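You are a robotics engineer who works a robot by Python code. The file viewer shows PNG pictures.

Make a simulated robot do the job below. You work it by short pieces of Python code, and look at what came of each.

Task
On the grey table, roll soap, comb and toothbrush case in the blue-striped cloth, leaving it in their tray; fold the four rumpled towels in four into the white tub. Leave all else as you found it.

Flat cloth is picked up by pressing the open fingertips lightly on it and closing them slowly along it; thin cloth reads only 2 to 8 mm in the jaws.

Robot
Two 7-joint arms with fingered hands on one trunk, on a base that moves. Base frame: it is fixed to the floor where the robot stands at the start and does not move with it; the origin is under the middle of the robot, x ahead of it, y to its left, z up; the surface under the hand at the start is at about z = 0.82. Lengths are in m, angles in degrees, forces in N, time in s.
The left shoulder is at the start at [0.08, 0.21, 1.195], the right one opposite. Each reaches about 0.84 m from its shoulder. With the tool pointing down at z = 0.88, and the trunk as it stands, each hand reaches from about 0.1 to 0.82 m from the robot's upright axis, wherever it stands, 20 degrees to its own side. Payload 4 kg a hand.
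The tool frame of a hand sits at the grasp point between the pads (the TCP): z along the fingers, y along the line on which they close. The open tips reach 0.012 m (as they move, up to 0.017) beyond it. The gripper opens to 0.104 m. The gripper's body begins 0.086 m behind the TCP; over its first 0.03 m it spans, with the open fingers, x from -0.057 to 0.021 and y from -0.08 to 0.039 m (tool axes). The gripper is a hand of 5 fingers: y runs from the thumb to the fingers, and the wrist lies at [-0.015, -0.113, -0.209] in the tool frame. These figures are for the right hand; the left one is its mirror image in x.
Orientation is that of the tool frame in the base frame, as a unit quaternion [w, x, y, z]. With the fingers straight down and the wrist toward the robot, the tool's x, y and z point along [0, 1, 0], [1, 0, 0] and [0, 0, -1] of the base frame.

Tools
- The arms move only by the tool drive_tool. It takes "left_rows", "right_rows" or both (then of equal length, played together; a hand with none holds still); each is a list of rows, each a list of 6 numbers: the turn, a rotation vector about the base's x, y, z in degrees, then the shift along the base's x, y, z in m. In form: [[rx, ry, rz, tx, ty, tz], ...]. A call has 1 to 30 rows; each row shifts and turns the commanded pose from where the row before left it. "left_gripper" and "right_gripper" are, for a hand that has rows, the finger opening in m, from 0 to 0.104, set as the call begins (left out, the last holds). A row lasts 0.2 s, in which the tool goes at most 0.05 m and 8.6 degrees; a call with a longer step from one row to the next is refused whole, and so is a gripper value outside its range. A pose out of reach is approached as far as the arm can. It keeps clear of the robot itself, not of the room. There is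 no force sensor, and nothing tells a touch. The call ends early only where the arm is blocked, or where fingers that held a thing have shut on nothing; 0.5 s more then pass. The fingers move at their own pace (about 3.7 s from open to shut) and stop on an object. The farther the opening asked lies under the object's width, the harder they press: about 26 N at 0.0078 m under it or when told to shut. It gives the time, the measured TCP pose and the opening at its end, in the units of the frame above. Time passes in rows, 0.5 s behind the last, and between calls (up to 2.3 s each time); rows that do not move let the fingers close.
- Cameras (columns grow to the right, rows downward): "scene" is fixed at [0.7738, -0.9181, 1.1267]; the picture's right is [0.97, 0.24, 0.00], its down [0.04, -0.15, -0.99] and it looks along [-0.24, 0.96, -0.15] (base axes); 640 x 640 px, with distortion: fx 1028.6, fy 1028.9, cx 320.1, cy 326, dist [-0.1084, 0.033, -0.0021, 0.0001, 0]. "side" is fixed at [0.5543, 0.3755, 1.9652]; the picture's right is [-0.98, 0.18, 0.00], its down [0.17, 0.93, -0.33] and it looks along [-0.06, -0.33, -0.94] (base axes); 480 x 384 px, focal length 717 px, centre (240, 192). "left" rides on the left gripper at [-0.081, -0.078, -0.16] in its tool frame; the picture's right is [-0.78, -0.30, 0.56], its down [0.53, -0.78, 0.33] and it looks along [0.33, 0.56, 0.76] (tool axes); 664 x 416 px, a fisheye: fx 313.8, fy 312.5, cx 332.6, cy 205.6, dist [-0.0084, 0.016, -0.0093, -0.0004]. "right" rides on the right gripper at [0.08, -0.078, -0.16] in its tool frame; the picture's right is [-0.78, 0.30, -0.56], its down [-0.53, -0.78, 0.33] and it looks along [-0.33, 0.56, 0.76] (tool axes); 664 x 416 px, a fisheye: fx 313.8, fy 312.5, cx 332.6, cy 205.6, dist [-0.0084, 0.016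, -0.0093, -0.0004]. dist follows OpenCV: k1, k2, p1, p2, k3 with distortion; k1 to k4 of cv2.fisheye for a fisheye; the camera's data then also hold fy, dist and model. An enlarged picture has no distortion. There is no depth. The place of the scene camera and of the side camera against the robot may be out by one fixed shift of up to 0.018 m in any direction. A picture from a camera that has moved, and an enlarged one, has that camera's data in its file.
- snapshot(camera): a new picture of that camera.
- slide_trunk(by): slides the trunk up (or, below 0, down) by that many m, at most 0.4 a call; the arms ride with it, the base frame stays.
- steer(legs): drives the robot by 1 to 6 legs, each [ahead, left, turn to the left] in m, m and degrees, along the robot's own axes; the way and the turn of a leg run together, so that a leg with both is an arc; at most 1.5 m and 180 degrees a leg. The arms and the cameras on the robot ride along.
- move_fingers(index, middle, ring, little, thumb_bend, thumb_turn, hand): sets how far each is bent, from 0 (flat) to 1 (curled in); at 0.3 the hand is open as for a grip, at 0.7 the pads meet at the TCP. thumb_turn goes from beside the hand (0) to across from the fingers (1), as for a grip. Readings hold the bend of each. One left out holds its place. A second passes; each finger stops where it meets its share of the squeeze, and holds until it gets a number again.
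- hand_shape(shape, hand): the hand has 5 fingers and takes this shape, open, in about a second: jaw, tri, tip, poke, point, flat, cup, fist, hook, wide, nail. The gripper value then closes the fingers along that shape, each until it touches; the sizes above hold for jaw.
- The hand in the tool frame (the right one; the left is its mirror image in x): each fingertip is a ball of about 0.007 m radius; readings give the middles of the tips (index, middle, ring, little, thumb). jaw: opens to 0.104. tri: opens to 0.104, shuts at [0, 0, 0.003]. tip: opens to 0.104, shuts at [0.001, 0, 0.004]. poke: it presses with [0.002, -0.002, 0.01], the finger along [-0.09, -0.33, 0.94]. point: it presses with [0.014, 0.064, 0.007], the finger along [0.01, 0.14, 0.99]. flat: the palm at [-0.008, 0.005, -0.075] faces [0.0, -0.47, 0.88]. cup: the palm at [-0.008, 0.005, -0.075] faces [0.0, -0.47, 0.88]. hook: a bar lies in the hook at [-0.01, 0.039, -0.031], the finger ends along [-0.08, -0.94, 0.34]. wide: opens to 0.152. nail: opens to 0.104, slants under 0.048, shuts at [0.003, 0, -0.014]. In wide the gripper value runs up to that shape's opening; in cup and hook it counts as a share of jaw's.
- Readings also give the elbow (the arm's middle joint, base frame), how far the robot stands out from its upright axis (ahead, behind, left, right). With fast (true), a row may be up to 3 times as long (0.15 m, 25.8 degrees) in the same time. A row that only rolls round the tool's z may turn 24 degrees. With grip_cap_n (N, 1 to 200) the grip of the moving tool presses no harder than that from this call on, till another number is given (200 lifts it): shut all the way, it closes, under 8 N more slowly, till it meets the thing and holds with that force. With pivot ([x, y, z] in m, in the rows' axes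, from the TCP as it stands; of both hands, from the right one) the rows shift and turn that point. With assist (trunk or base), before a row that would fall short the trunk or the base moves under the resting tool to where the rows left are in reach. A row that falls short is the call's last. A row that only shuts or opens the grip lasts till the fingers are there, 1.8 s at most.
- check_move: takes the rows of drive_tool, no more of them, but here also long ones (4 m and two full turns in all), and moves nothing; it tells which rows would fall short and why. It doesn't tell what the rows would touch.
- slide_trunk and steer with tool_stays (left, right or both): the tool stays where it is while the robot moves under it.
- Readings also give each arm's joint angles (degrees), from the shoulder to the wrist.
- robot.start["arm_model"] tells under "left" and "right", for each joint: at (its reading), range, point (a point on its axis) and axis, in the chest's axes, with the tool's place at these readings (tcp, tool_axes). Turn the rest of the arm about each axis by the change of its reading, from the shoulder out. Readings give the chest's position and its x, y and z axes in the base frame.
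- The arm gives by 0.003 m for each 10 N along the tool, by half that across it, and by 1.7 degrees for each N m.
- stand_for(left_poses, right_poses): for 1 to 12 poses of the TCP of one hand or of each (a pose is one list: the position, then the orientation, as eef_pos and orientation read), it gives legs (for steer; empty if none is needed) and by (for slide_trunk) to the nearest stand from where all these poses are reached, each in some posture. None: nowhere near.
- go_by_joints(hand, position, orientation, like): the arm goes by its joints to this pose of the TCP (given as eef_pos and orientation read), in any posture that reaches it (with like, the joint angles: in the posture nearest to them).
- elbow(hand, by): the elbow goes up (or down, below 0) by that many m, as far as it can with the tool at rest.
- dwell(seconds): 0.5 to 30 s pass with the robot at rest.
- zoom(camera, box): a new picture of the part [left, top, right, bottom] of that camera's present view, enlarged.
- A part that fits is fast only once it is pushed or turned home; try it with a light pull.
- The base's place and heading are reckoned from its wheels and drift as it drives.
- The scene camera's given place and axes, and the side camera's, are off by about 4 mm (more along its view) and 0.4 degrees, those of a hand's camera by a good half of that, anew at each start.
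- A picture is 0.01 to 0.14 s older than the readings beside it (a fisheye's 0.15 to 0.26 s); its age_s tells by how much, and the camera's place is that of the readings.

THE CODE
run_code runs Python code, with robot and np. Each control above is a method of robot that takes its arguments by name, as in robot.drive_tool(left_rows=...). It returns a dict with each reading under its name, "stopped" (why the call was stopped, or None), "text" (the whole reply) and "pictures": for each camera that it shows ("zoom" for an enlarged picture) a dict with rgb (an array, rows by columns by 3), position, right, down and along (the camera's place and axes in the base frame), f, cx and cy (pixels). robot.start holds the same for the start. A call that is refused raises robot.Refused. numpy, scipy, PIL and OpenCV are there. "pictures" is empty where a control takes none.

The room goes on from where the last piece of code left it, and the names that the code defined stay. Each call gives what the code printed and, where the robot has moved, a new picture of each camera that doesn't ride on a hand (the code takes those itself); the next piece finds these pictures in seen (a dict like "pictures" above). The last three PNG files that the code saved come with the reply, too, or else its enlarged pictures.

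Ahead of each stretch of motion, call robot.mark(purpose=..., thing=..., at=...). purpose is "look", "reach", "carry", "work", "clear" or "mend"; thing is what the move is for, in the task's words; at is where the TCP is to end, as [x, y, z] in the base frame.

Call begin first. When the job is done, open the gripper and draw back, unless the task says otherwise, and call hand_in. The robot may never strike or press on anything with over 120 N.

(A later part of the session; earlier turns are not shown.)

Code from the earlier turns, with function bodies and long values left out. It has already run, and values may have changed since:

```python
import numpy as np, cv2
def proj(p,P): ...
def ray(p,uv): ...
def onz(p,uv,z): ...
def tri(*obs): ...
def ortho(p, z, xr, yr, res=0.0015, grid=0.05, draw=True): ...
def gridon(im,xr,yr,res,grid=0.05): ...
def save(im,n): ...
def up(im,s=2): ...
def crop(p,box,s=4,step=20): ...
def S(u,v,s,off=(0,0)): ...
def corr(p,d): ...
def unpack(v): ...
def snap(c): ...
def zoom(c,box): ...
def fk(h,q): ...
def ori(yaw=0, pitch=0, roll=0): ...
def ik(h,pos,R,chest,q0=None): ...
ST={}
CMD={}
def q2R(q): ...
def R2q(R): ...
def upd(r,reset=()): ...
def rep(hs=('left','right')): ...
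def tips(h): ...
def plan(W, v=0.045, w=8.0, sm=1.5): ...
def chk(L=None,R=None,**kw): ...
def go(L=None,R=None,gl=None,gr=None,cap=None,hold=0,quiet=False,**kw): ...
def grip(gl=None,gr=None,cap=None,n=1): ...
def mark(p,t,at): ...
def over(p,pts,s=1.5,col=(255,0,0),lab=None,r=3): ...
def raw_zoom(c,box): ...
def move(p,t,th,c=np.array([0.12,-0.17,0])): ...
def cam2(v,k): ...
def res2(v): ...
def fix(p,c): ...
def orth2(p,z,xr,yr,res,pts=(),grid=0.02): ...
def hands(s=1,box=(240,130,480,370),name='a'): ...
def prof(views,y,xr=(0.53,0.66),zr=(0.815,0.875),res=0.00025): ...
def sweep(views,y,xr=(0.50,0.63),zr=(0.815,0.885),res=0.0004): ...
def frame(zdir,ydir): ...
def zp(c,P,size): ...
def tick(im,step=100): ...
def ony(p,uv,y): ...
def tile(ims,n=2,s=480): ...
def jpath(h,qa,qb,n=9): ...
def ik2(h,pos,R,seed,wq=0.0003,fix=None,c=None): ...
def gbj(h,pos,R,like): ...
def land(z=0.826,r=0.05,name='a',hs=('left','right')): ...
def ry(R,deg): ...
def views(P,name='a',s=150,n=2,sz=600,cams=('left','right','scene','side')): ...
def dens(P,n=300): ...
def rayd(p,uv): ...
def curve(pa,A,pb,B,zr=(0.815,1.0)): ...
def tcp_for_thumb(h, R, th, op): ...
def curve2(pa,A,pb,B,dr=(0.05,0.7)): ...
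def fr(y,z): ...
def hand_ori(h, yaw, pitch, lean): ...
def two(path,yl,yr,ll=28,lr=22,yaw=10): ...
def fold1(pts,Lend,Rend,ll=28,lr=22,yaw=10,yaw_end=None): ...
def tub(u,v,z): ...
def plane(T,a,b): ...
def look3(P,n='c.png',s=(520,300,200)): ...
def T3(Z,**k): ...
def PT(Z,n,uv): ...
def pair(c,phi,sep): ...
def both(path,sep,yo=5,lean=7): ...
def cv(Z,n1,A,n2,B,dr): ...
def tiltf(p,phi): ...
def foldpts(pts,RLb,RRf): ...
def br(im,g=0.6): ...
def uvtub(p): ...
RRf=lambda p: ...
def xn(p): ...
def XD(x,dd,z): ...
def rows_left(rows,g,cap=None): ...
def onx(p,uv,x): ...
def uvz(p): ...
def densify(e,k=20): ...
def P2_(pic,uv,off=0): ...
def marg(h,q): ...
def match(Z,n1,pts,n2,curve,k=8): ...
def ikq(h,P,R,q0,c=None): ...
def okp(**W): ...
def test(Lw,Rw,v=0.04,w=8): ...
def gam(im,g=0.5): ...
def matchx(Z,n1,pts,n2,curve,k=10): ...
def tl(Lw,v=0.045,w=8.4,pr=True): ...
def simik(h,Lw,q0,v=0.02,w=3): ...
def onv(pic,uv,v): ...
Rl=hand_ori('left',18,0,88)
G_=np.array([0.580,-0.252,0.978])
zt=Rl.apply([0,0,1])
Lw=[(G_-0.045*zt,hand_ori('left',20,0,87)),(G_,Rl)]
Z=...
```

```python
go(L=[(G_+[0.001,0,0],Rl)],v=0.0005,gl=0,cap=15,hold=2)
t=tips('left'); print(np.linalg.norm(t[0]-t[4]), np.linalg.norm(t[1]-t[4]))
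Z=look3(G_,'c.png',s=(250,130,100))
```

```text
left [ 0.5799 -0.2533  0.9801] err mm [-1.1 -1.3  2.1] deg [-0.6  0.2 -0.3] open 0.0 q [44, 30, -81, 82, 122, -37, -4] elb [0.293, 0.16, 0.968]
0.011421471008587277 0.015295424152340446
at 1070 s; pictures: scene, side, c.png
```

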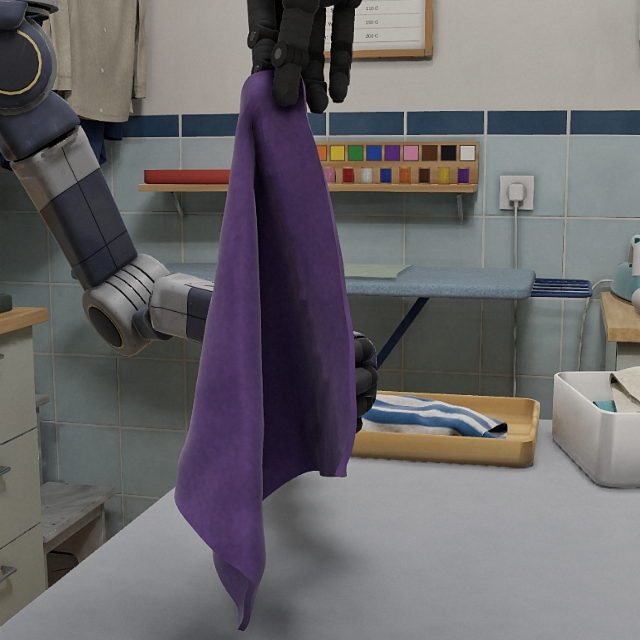

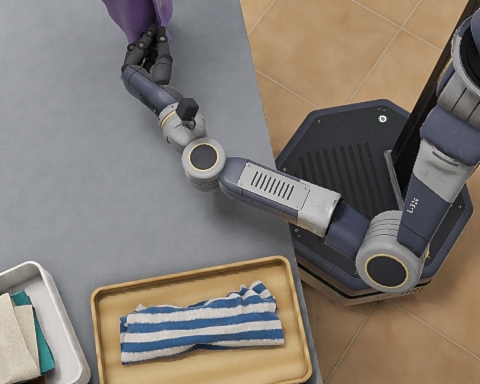

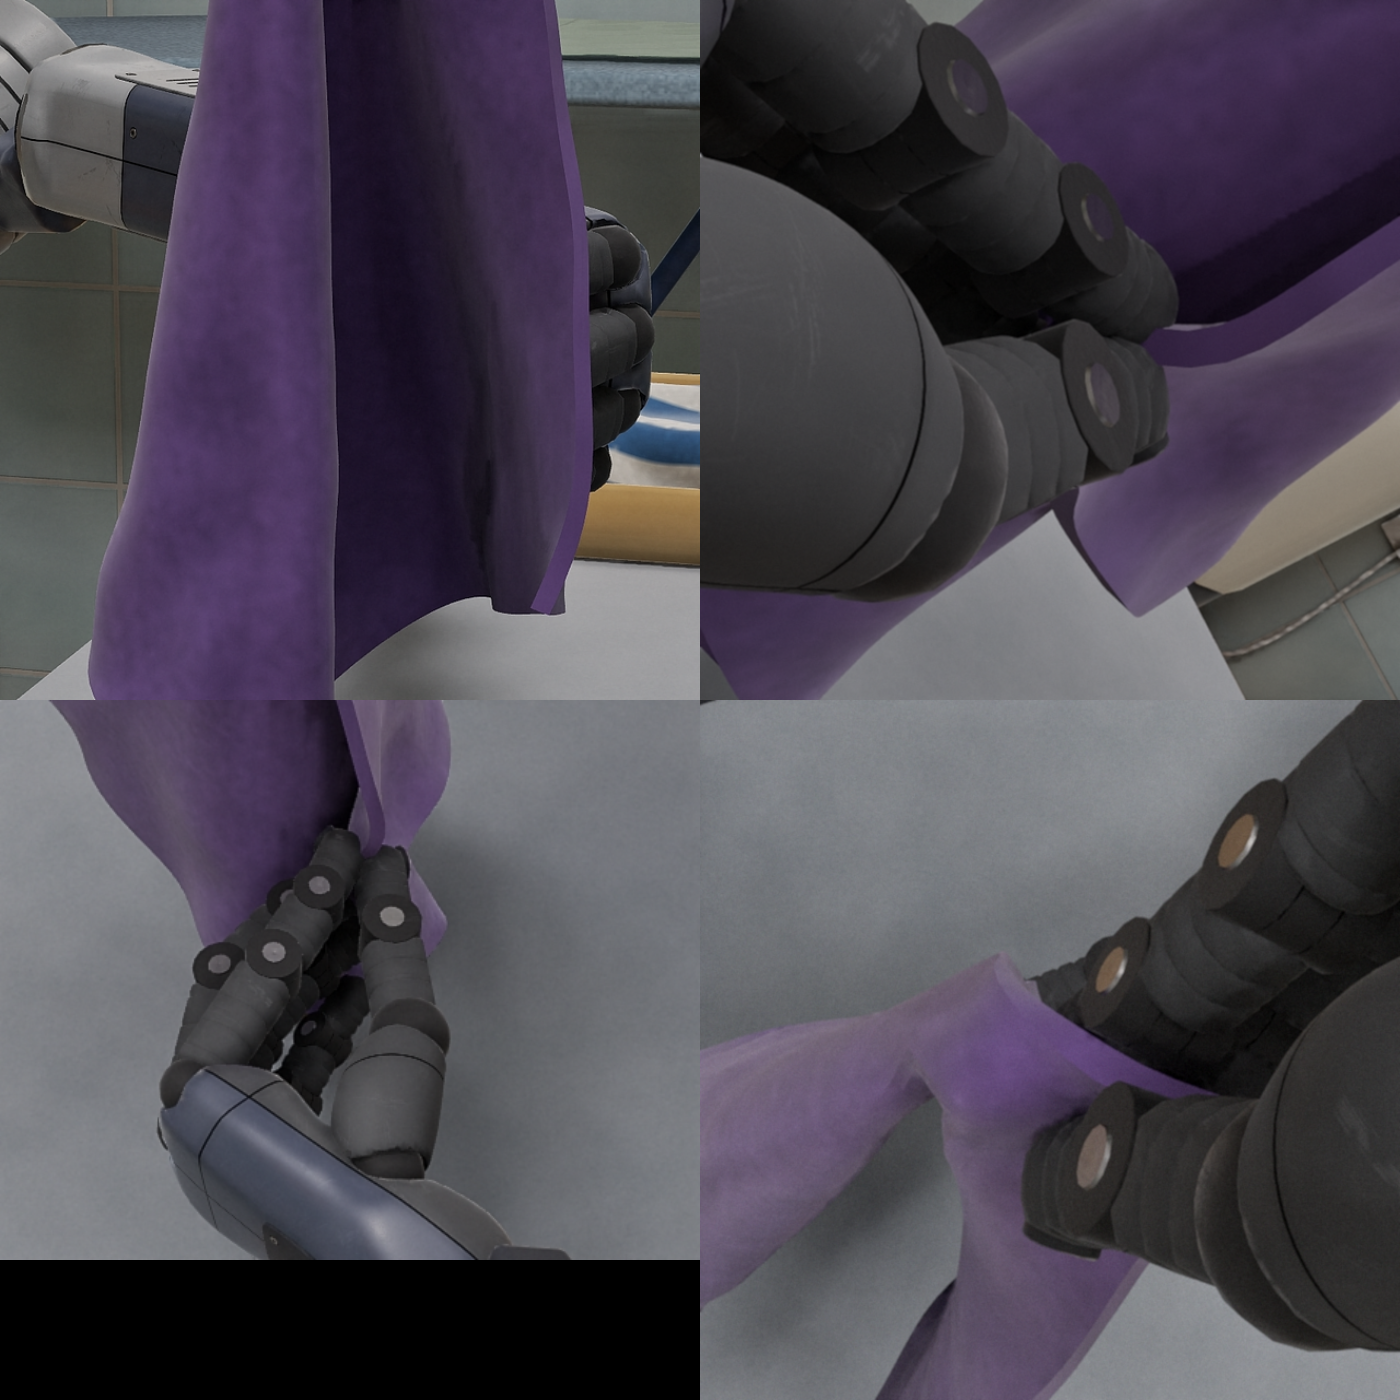

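```python
zb=zp('left',G_,70); zc=zp('side',G_,45); save(tile([gam(zb['rgb'],0.5),gam(zc['rgb'],0.5)],2,700),'z.png'); print(tips('left').round(4)); print(np.array(ST['left_fingertips']))
```

```text
[[ 0.5801 -0.257   0.9866]
 [ 0.5813 -0.2578  0.9689]
 [ 0.5791 -0.2528  0.9526]
 [ 0.5851 -0.2412  0.9392]
 [ 0.571  -0.2554  0.98  ]]
[[-0.0066  0.0014  0.0033]
 [ 0.0111  0.0027  0.0041]
 [ 0.0275 -0.0009  0.0004]
 [ 0.0412  0.0011 -0.0121]
 [ 0.     -0.0078  0.0048]]
at 1070 s; pictures: z.png
```

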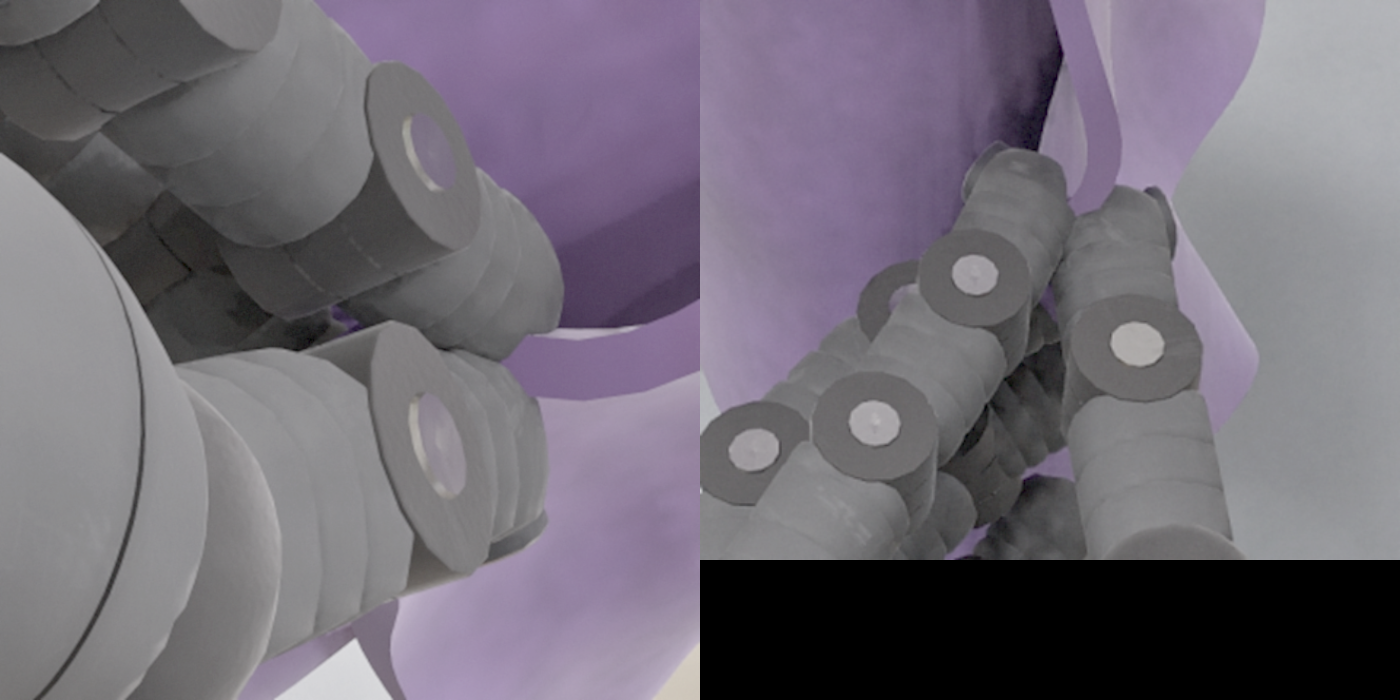

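```python
G2=G_+np.array([0.001,0,0])+0.010*zt+[0,0,-0.001]
grip(gl=0.013,n=1)
go(L=[(G2,Rl)],v=0.005)
zb=zp('left',G2,100); zc=zp('side',G2,60); save(tile([gam(zb['rgb'],0.6),gam(zc['rgb'],0.6)],2,700),'z.png')
```

```text
left [ 0.5798 -0.2534  0.9801] err mm [-1.2 -1.4  2.1] deg [-0.6  0.2 -0.3] open 0.0146 q [44, 30, -81, 82, 122, -37, -4] elb [0.293, 0.16, 0.968]
left [ 0.5765 -0.2625  0.9784] err mm [-1.4 -1.   1.7] deg [-0.6  0.2 -0.3] open 0.0146 q [42, 30, -81, 82, 121, -36, -4] elb [0.294, 0.156, 0.967]
at 1073 s; pictures: scene, side, z.png
```

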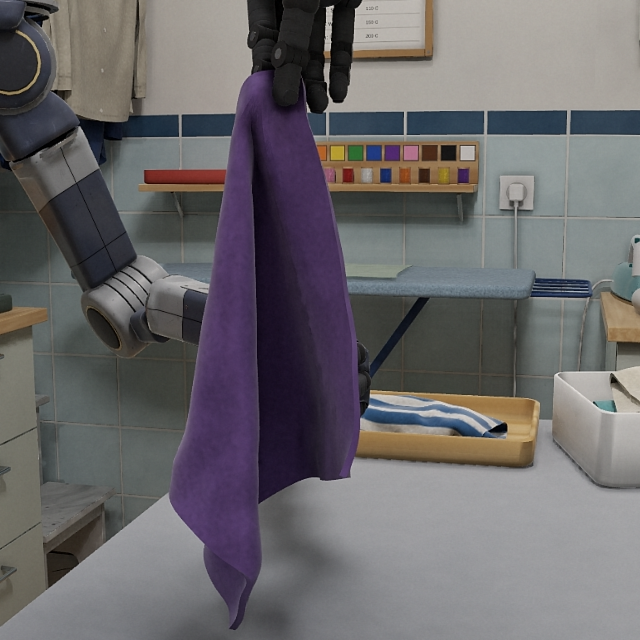

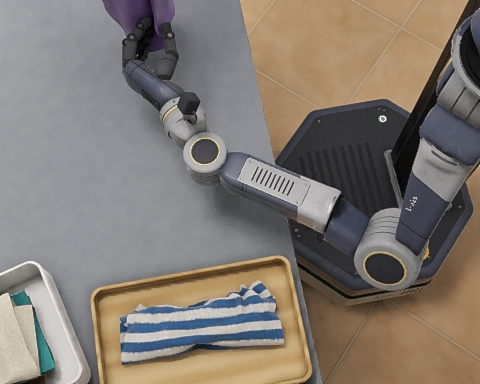

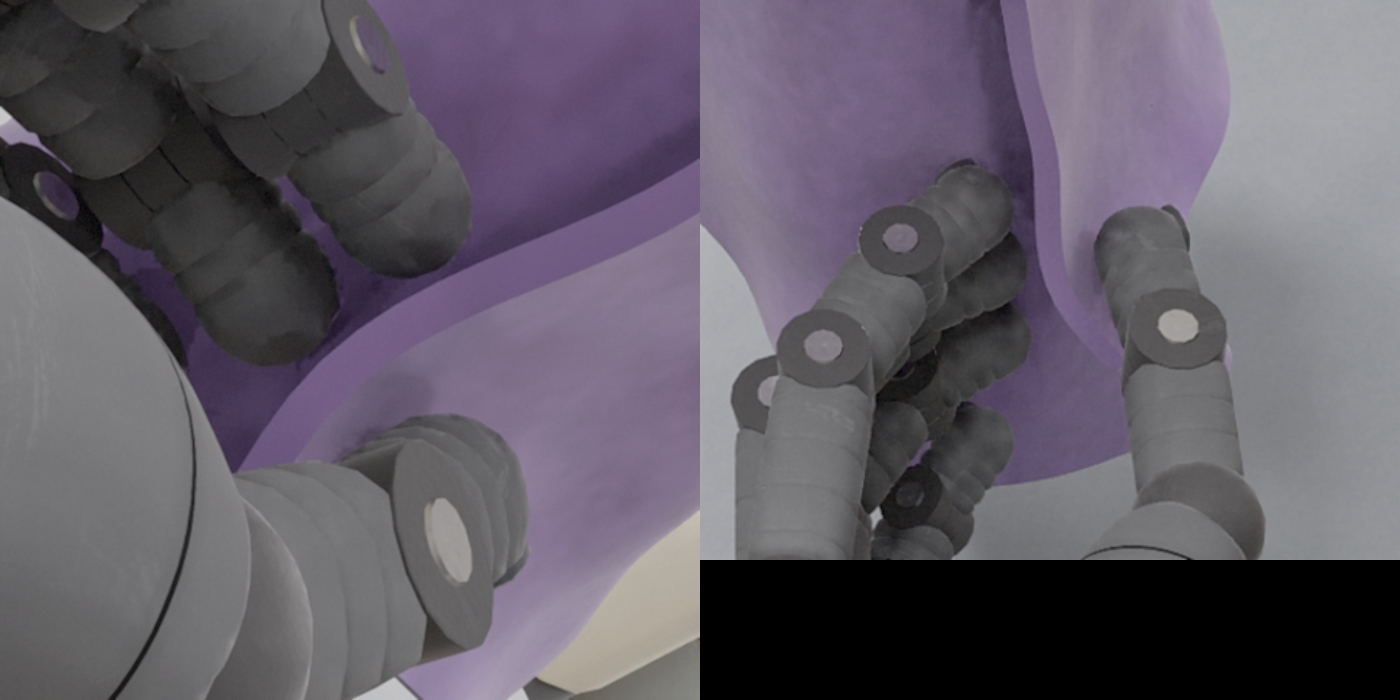

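```python
G3=G2+0.005*Rl.apply([0,1,0])+0.003*zt
go(L=[(G3,Rl)],v=0.002,gl=0,cap=15,hold=1)
t=tips('left'); print(np.linalg.norm(t[0]-t[4]), np.linalg.norm(t[1]-t[4]))
zb=zp('left',G2,100); zc=zp('side',G2,60); save(tile([gam(zb['rgb'],0.6),gam(zc['rgb'],0.6)],2,700),'z.png')
```

```text
left [ 0.5801 -0.2667  0.9787] err mm [-1.6 -0.8  2.2] deg [-0.6  0.2 -0.3] open 0.0 q [40, 30, -80, 81, 122, -35, -4] elb [0.2989, 0.153, 0.967]
0.014989996664442583 0.01482733961302562
at 1075 s; pictures: scene, side, z.png
```

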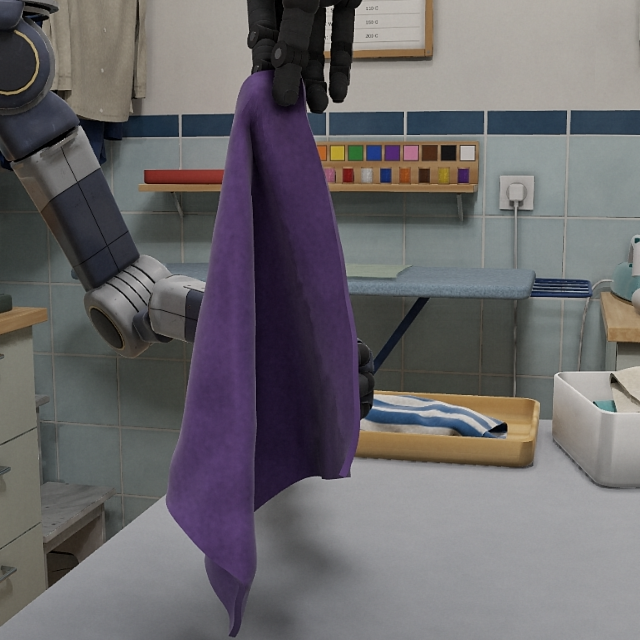

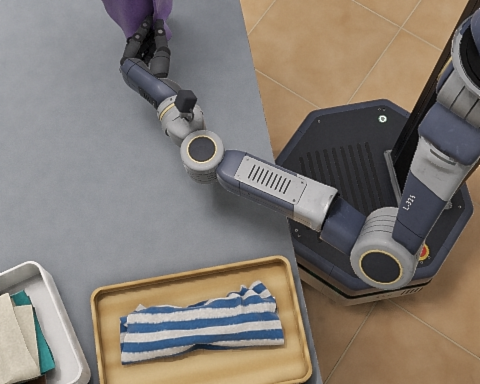

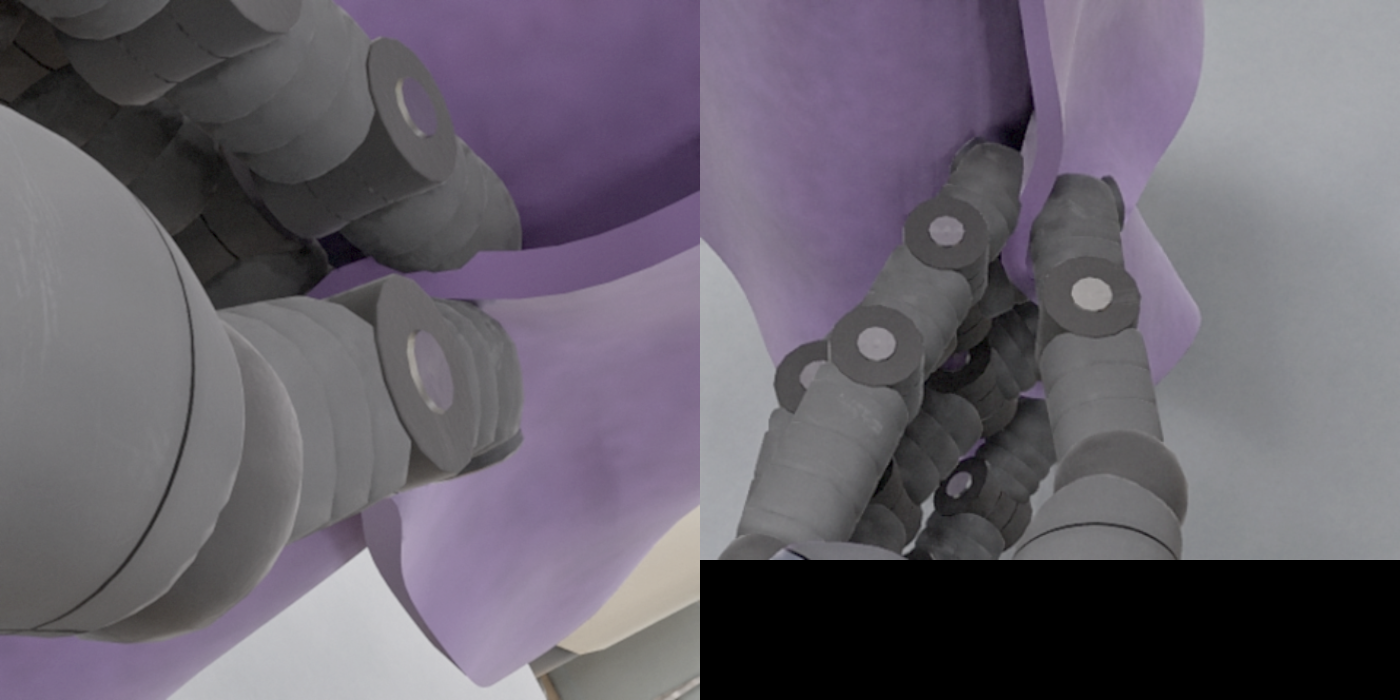

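```python
Lw=[((0.60,-0.18,1.0),hand_ori('left',16,0,75)),((0.60,-0.095,1.05),hand_ori('left',15,0,52)),((0.579,-0.036,1.106),hand_ori('left',14,0,30))]
Rw=[((0.60,-0.29,1.165),hand_ori('right',90,-10,15)),((0.58,-0.27,1.14),hand_ori('right',40,-5,21)),((0.543,-0.243,1.106),hand_ori('right',-6,0,24))]
if test(Lw,Rw,v=0.035,w=8):
    mark('work','purple towel',Lw[-1][0])
    go(L=Lw,R=Rw,v=0.035,w=8,sm=2.5)
```

```text
20 0.191 0.21 every row is in reach
left [ 0.5777 -0.0368  1.1078] err mm [-1.3 -0.8  1.8] deg [-0.3  0.6 -0.3] open 0.0 q [67, 94, -80, 111, 101, -52, 39] elb [0.295, 0.327, 1.246]
right [ 0.5425 -0.2429  1.1066] err mm [-0.5  0.1  0.6] deg [ 0.1  0.3 -0.4] open 0.0 q [52, 99, -77, 127, 70, -70, 96] elb [0.363, -0.624, 1.273]
at 1080 s; pictures: scene, side
```

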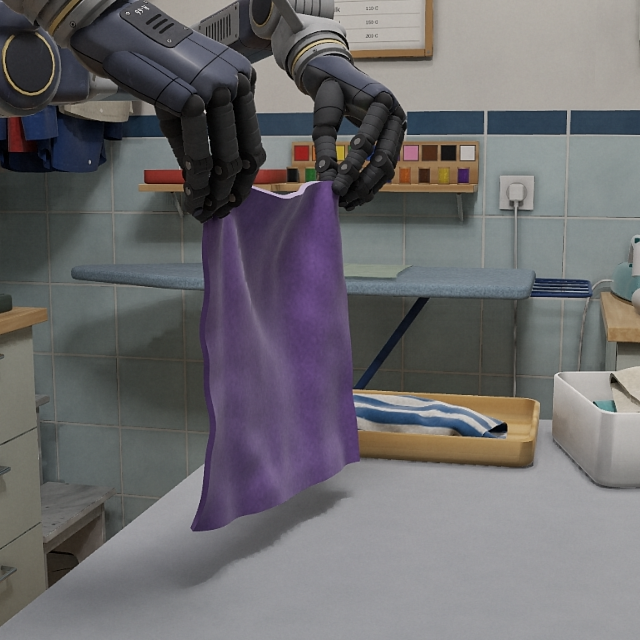

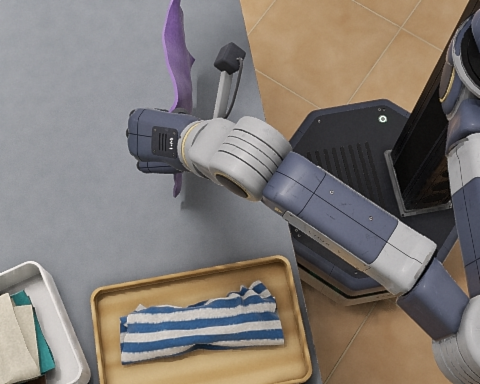

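```python
Z=look3((0.56,-0.14,0.98),'c.png',s=(480,260,300))
```

```text
at 1081 s; pictures: c.png
```

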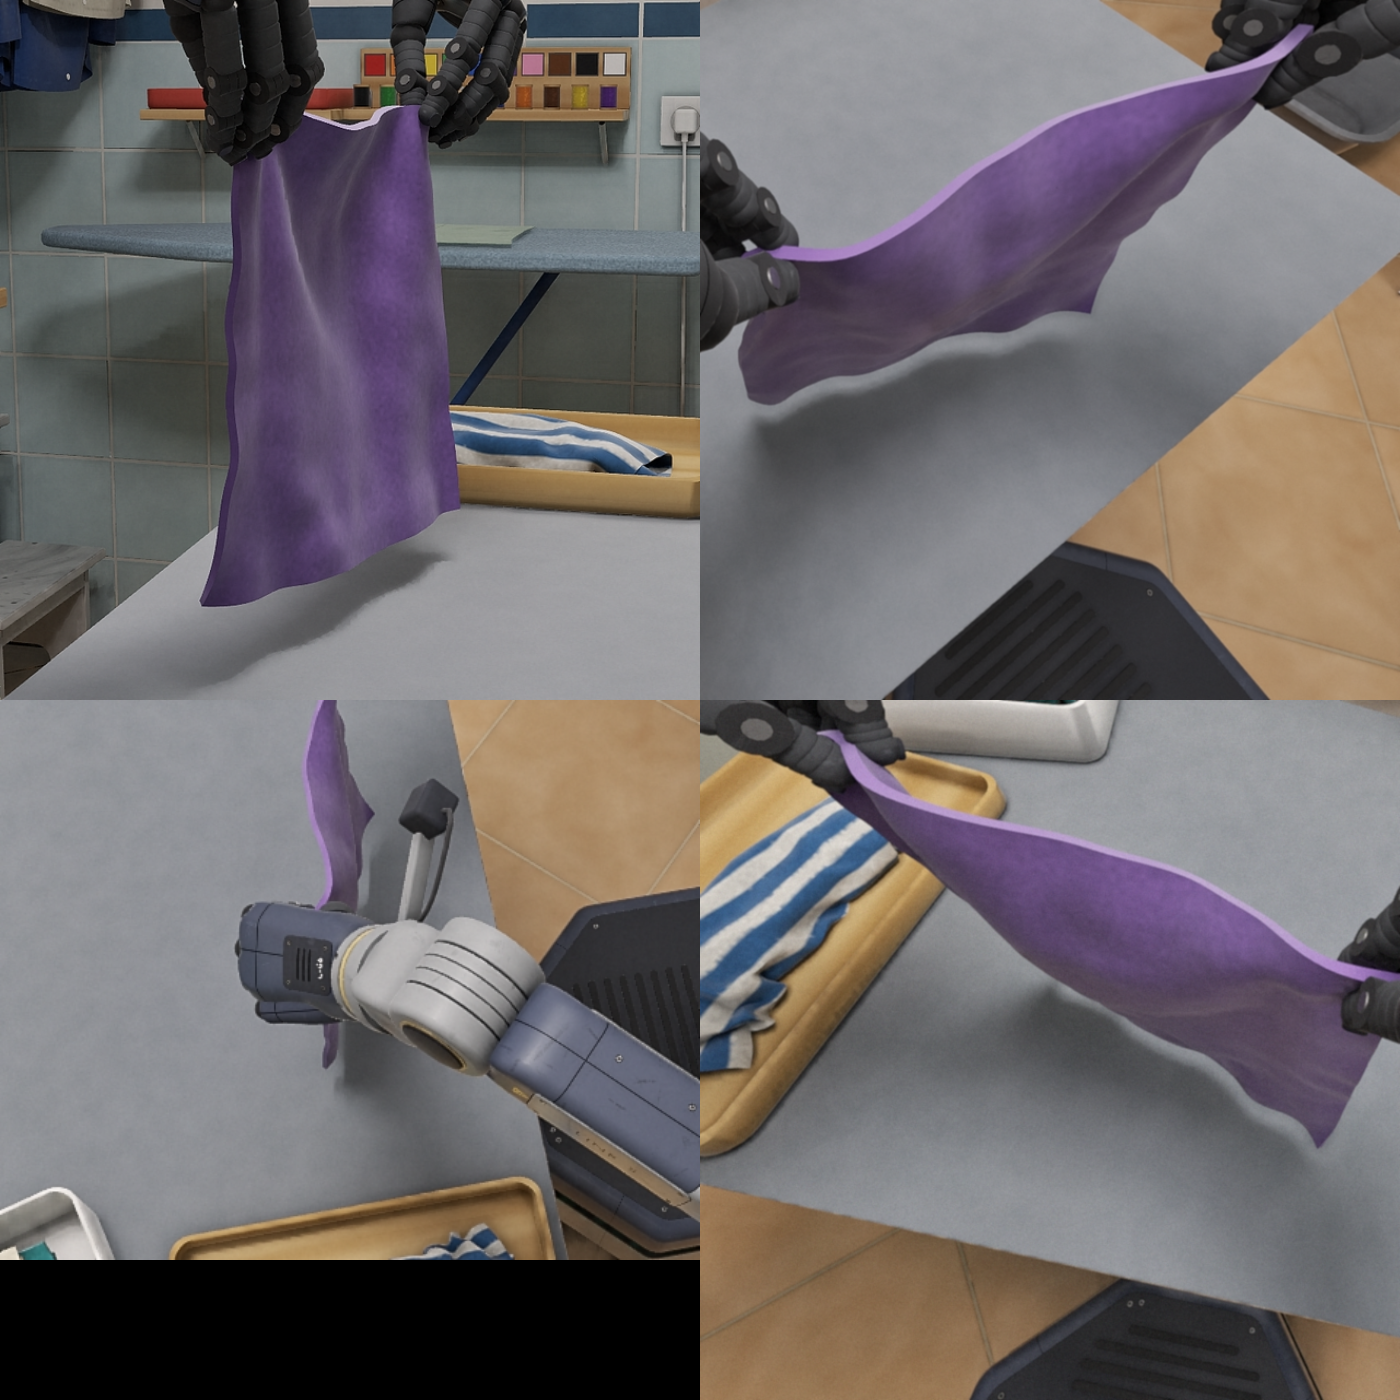

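```python
BR=T3(Z,a=(203,604),b=(1090,312),d=(1319,1147)); BL=T3(Z,a=(459,508),c=(329,1068))
pl=np.array(ST['left_eef_pos']); pr=np.array(ST['right_eef_pos']); print(pl[2]-BL[2],pr[2]-BR[2])
print('right held corner',T3(Z,b=(1305,27),a=(262,98)) if False else '')
E_=[]
match(Z,'b',[(800,254),(850,250),(900,228),(950,185),(1000,155),(1060,120),(1130,100),(1200,82),(1260,62)],'d',[(830,735),(855,762),(880,792),(930,812),(1000,826),(1080,843),(1160,868),(1230,903),(1290,945),(1340,968),(1395,975)])
```

```text
[ 0.5122 -0.2531  0.8673] [0.0011 0.0015 0.0005]
[ 0.5954 -0.0197  0.8561] [0.0021 0.0021]
0.25169174314668286 0.2393168786653963
right held corner 
(800, 254) [([849.0, 755.0], [0.57, -0.047, 1.115], 0.1), ([1010.0, 828.0], [0.595, -0.063, 1.048], 0.2)]
(850, 250) [([948.0, 816.0], [0.571, -0.069, 1.09], 0.0), ([871.0, 781.0], [0.562, -0.061, 1.116], 0.1)]
(900, 228) [([871.0, 781.0], [0.555, -0.073, 1.128], 0.1), ([948.0, 816.0], [0.562, -0.083, 1.107], 0.2)]
(950, 185) [([1282.0, 940.0], [0.615, -0.193, 0.959], 0.0), ([839.0, 745.0], [0.551, -0.082, 1.152], 0.1)]
(1000, 155) [([1100.0, 849.0], [0.566, -0.134, 1.103], 0.0), ([1245.0, 914.0], [0.588, -0.18, 1.038], 0.0)]
(1060, 120) [([1160.0, 868.0], [0.563, -0.159, 1.109], 0.5), ([830.0, 735.0], [0.541, -0.102, 1.174], 1.6)]
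(1130, 100) [([1120.0, 856.0], [0.548, -0.158, 1.137], 0.0), ([1238.0, 908.0], [0.556, -0.19, 1.106], 0.1)]
(1200, 82) [([836.0, 742.0], [0.529, -0.121, 1.188], 0.0), ([1354.0, 970.0], [0.551, -0.237, 1.09], 0.0)]
(1260, 62) [([842.0, 748.0], [0.524, -0.128, 1.193], 0.1), ([846.0, 752.0], [0.524, -0.129, 1.193], 0.1)]
at 1081 s; pictures: none, as the robot has not moved
```

```python
phi=-10; n=np.array([np.cos(np.radians(phi)),np.sin(np.radians(phi)),0]); d=np.array([-n[1],n[0],0])
RLb=hand_ori('left',14,0,27); RRb=hand_ori('right',-7,0,20)
l0=np.array([0.580,-0.032,0]); r0=np.array([0.5425,-0.246,0])
lay=[(0.0,1.088,0.010),(0.002,1.063,0.010),(0.045,1.023,0.009),(0.115,0.973,0.007),(0.178,0.920,0.004)]
Rw=[(r0+s*n+[0,0,z],RRb) for s,z,e in lay]; Lw=[(l0+(s+(0.010-e))*n+[0,0,z+e],RLb) for s,z,e in lay]
if test(Lw,Rw,v=0.028):
    mark('work','purple towel',Lw[-1][0])
    go(L=Lw,R=Rw,v=[0.014,0.02,0.028,0.028,0.028])
    Z=look3((0.62,-0.15,0.85),'c.png',s=(480,380,260))
    pl=np.array(ST['left_eef_pos']); pr=np.array(ST['right_eef_pos'])
    Z1=(zp('scene',pr,120),zp('left',pr,80),zp('side',pr,90),zp('right',pl,90)); save(tile([p['rgb'] for p in Z1],2,700),'d.png')
```

```text
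12 0.21 0.217 every row is in reach
left [ 0.76   -0.0654  0.9253] err mm [-1.2 -1.4  1.3] deg [-0.1  0.5 -0.1] open 0.0 q [36, 74, -91, 63, 95, -40, 13] elb [0.422, 0.227, 1.146]
right [ 0.7181 -0.2771  0.9206] err mm [ 0.3 -0.2  0.6] deg [ 0.4  0.  -0.7] open 0.0 q [40, 80, -103, 86, 50, -43, 80] elb [0.414, -0.582, 1.182]
at 1084 s; pictures: scene, side, c.png, d.png
```

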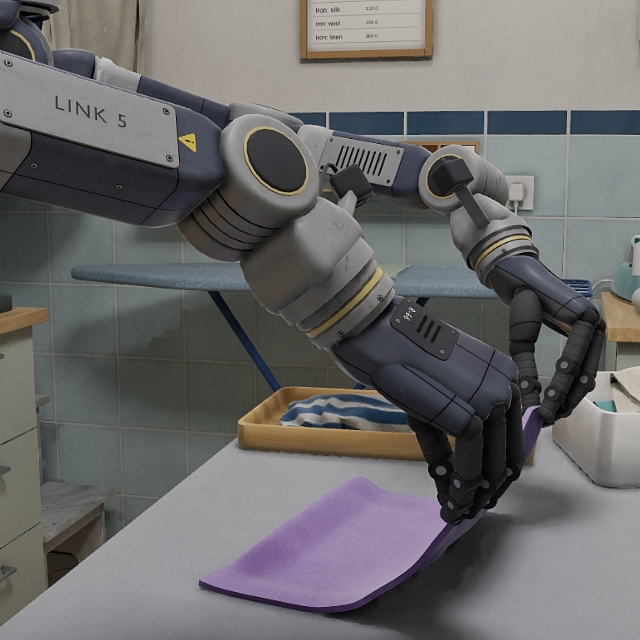

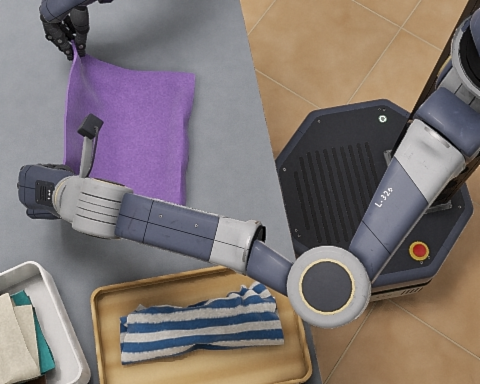

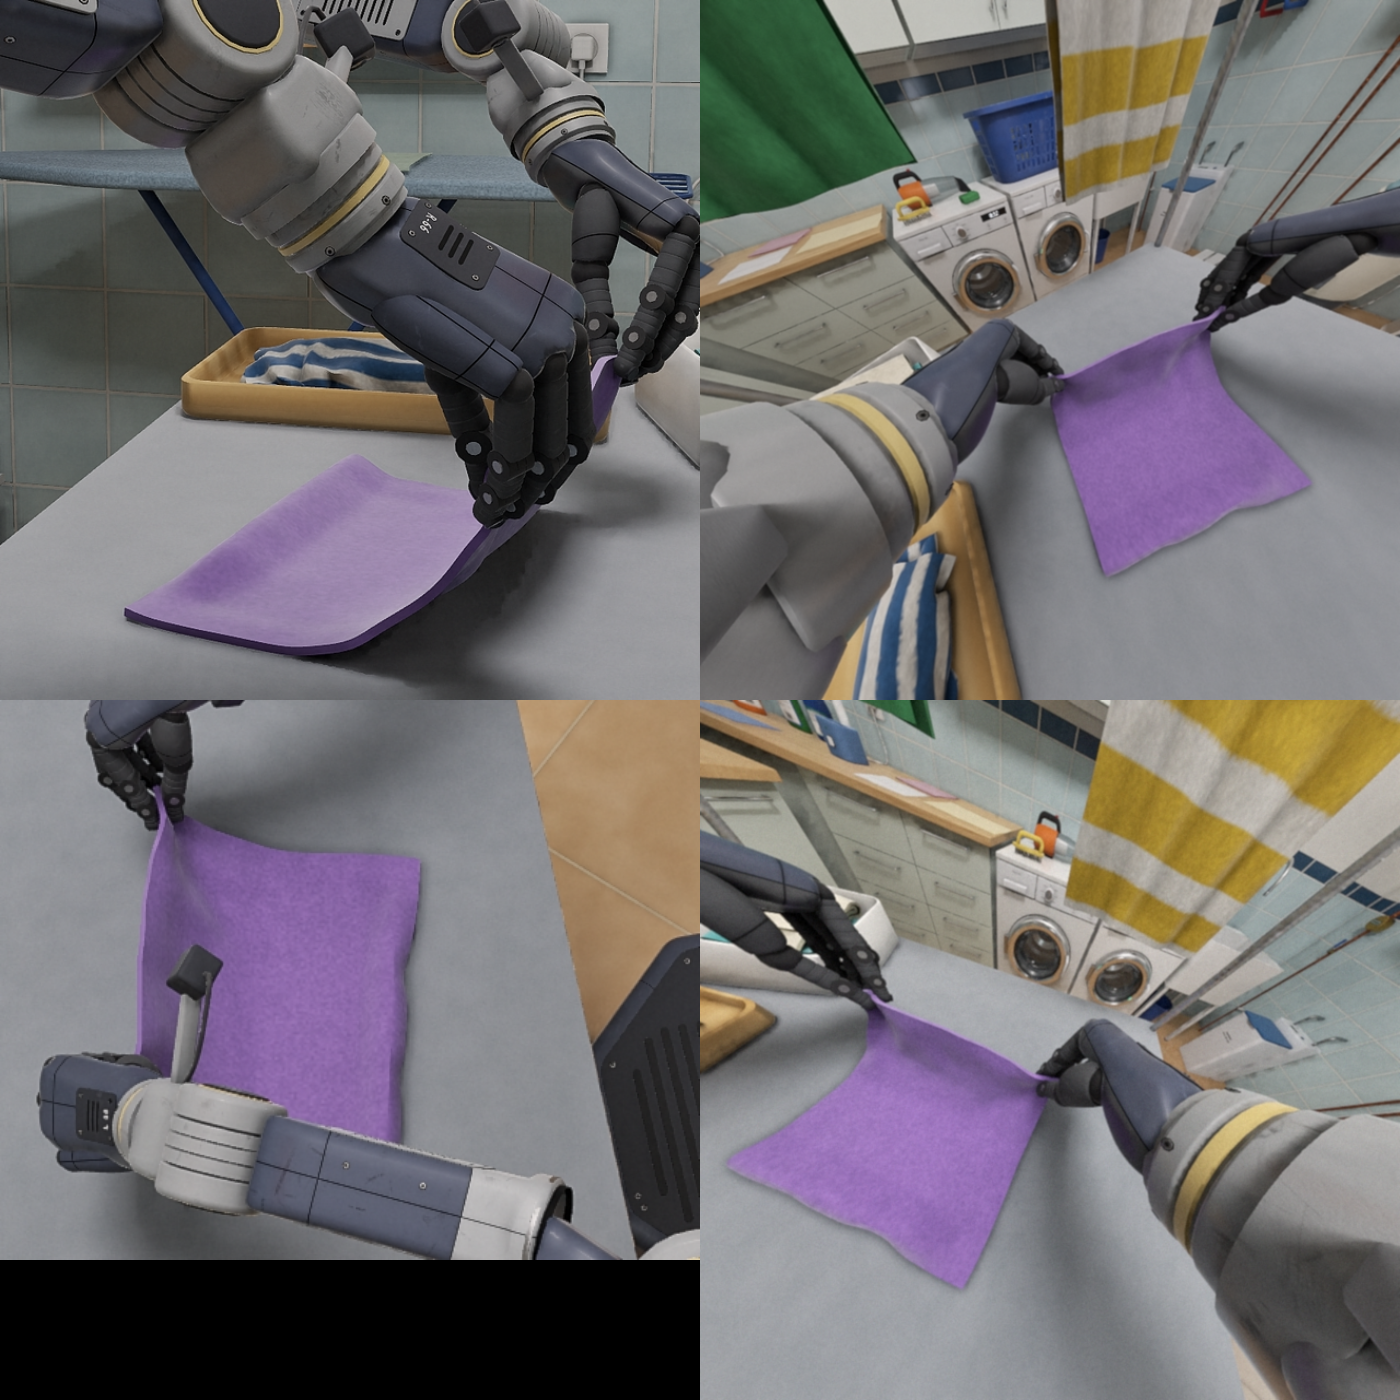

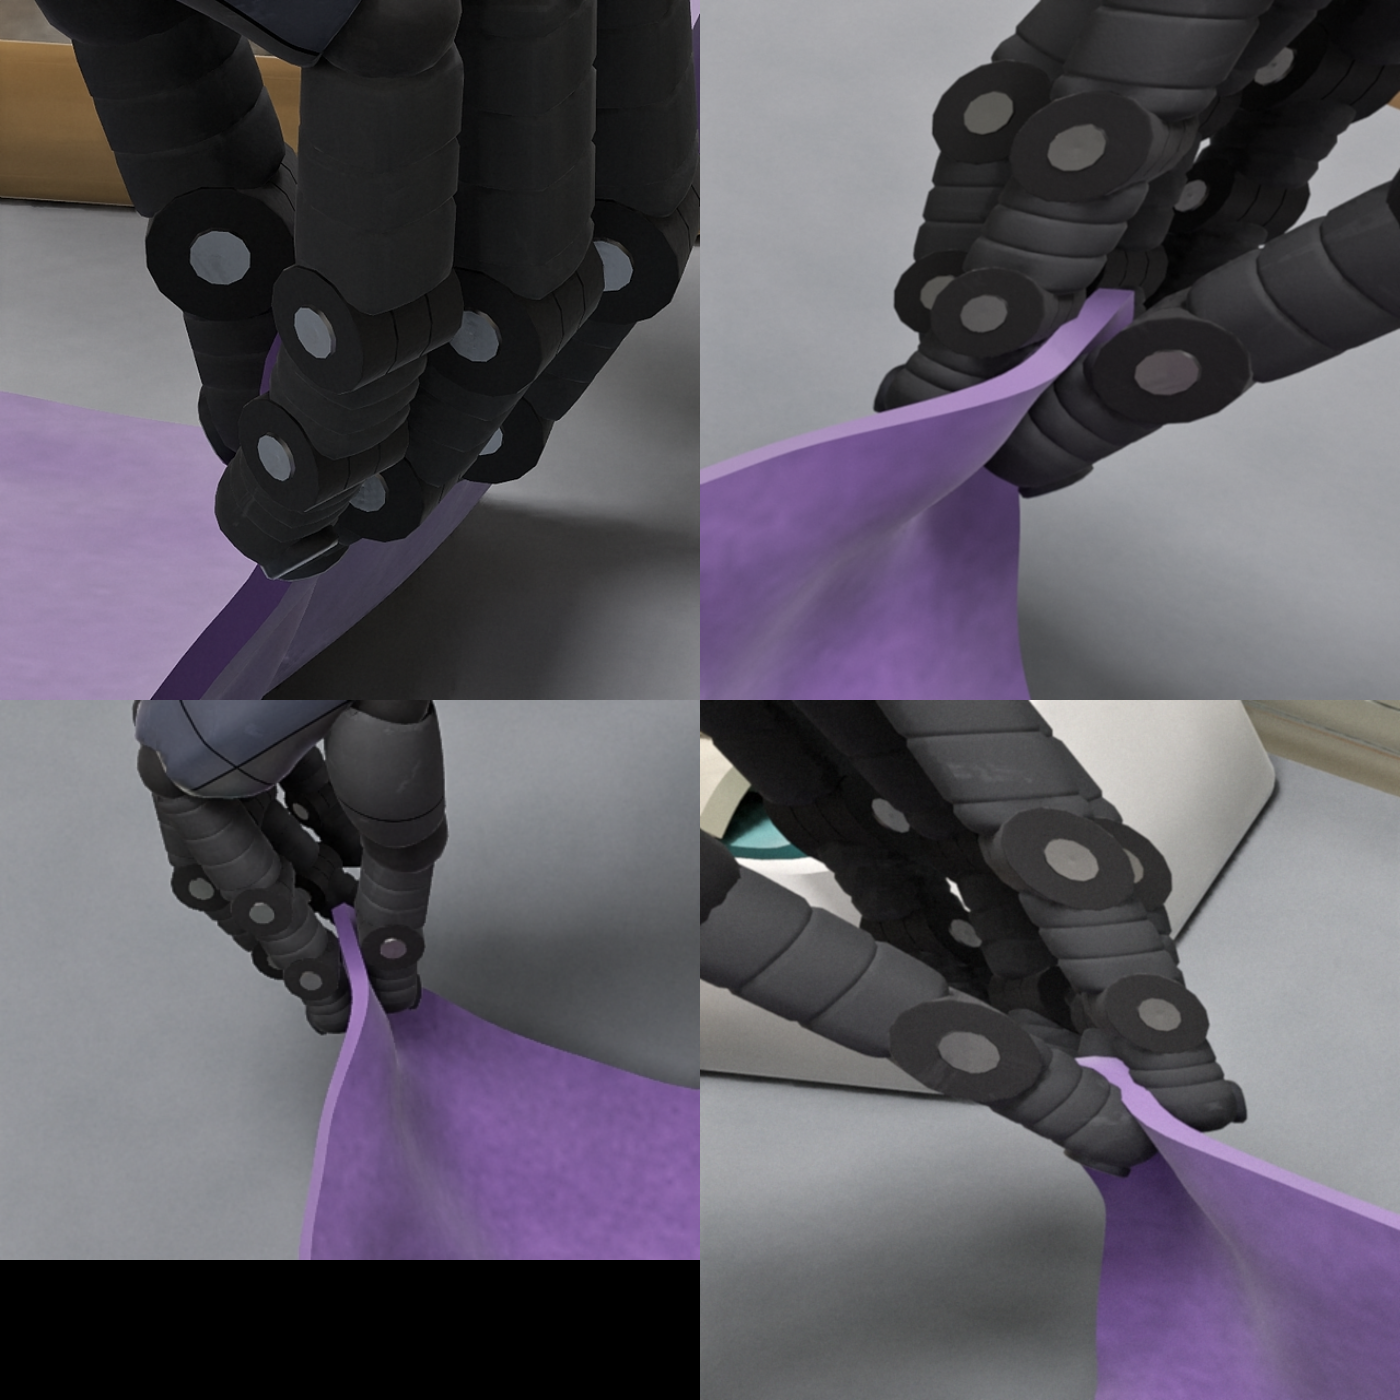

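```python
E=np.array([0.565,-0.10,0.83])
Z2=(zp('scene',E,220),zp('left',E,170),zp('side',E,150),zp('right',E,200)); save(tile([p['rgb'] for p in Z2],2,700),'d.png')
NRm=T3(Z,a=(126,611),b=(1311,482),c=(419,859),d=(965,1289)); NLm=T3(Z,a=(355,455),b=(1106,575),d=(729,1165))
```

```text
[ 0.5257 -0.2545  0.8262] [0.0009 0.0009 0.0012 0.001 ]
[ 0.5897 -0.0076  0.8384] [0.0041 0.0019 0.0023]
at 1084 s; pictures: d.png
```

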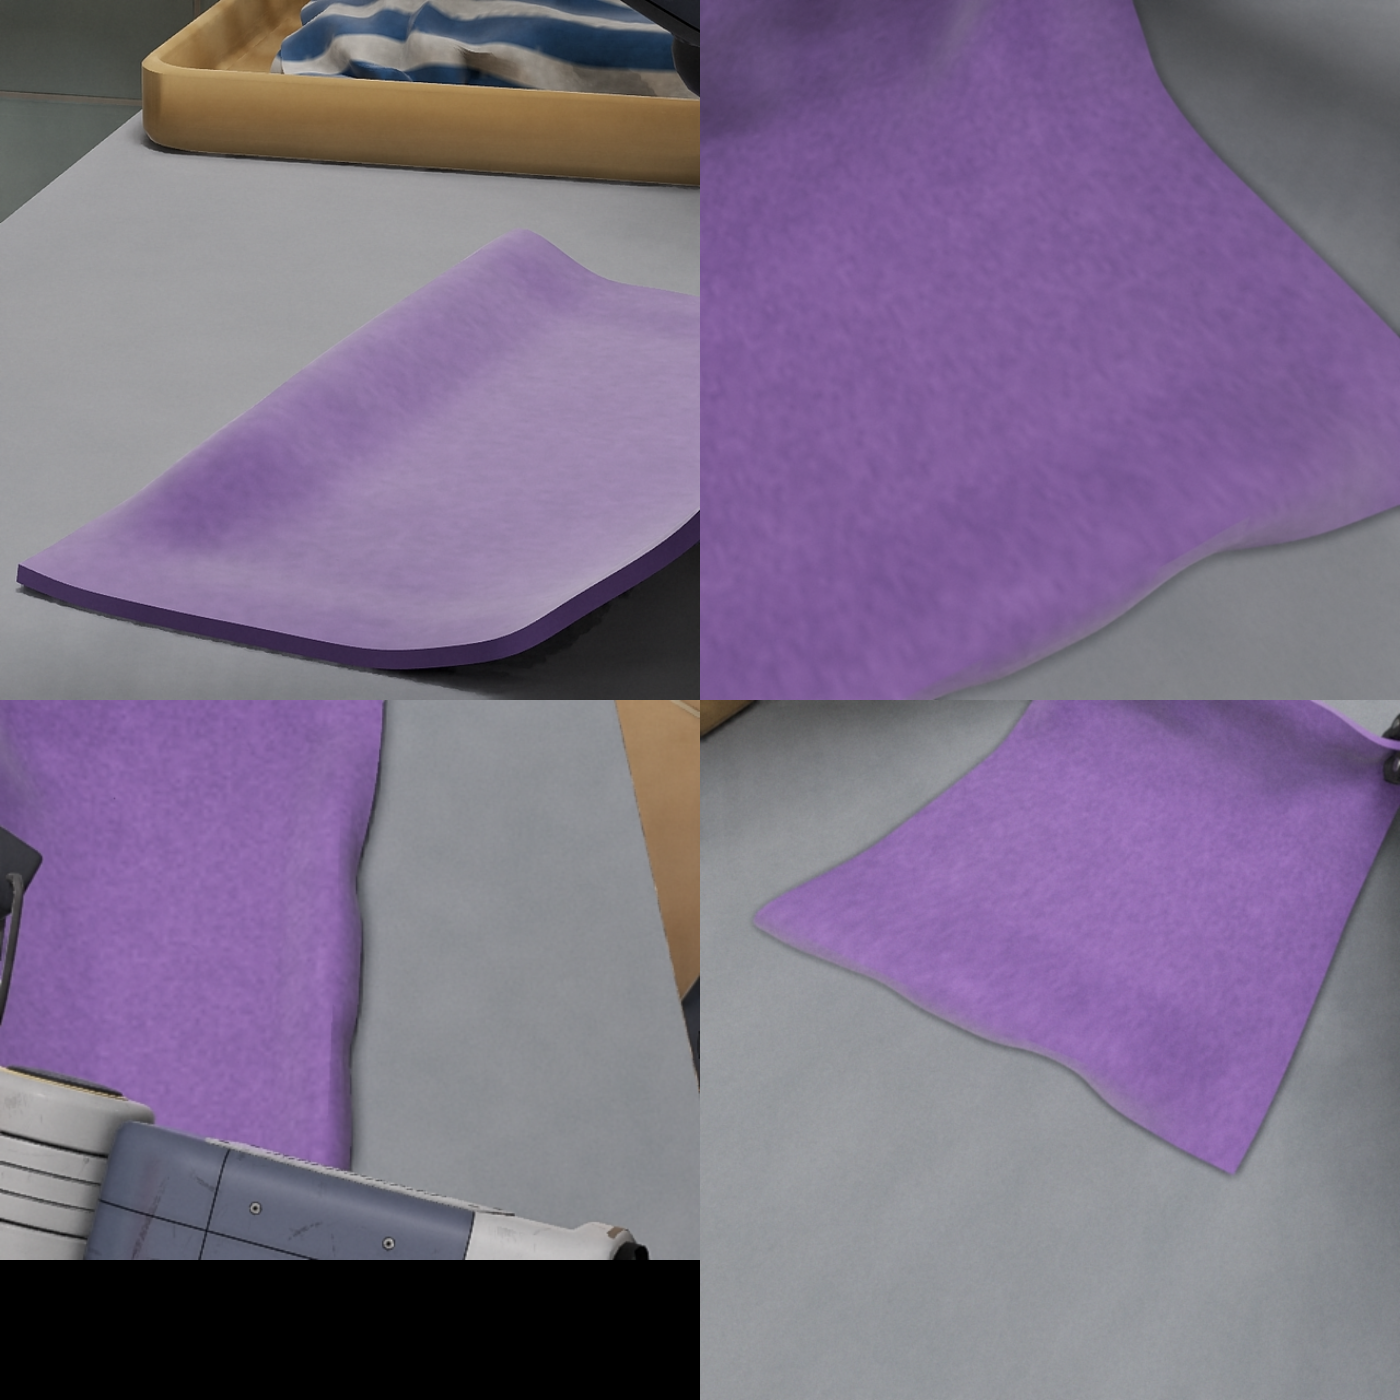

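```python
pl=CMD['left'][0].copy(); pr=CMD['right'][0].copy()
Lw=[(pl+0.05*n+[0,0,-0.002],RLb)]; Rw=[(pr+0.046*n+[0,0,0.0],RRb)]
if test(Lw,Rw,v=0.014):
    mark('mend','purple towel',Lw[-1][0])
    go(L=Lw,R=Rw,v=0.014)
    Z=look3((0.66,-0.15,0.85),'c.png',s=(480,380,260))
```

```text
6 0.217 0.217 every row is in reach
left [ 0.8088 -0.075   0.9237] err mm [-1.6 -2.4  1.7] deg [-0.3  0.4 -0.3] open 0.0 q [25, 73, -84, 45, 100, -43, 3] elb [0.451, 0.181, 1.141]
right [ 0.7638 -0.2847  0.9203] err mm [0.7 0.2 0.3] deg [ 0.5 -0.1 -0.5] open 0.0 q [35, 81, -102, 75, 59, -39, 70] elb [0.43, -0.563, 1.185]
at 1086 s; pictures: scene, side, c.png
```

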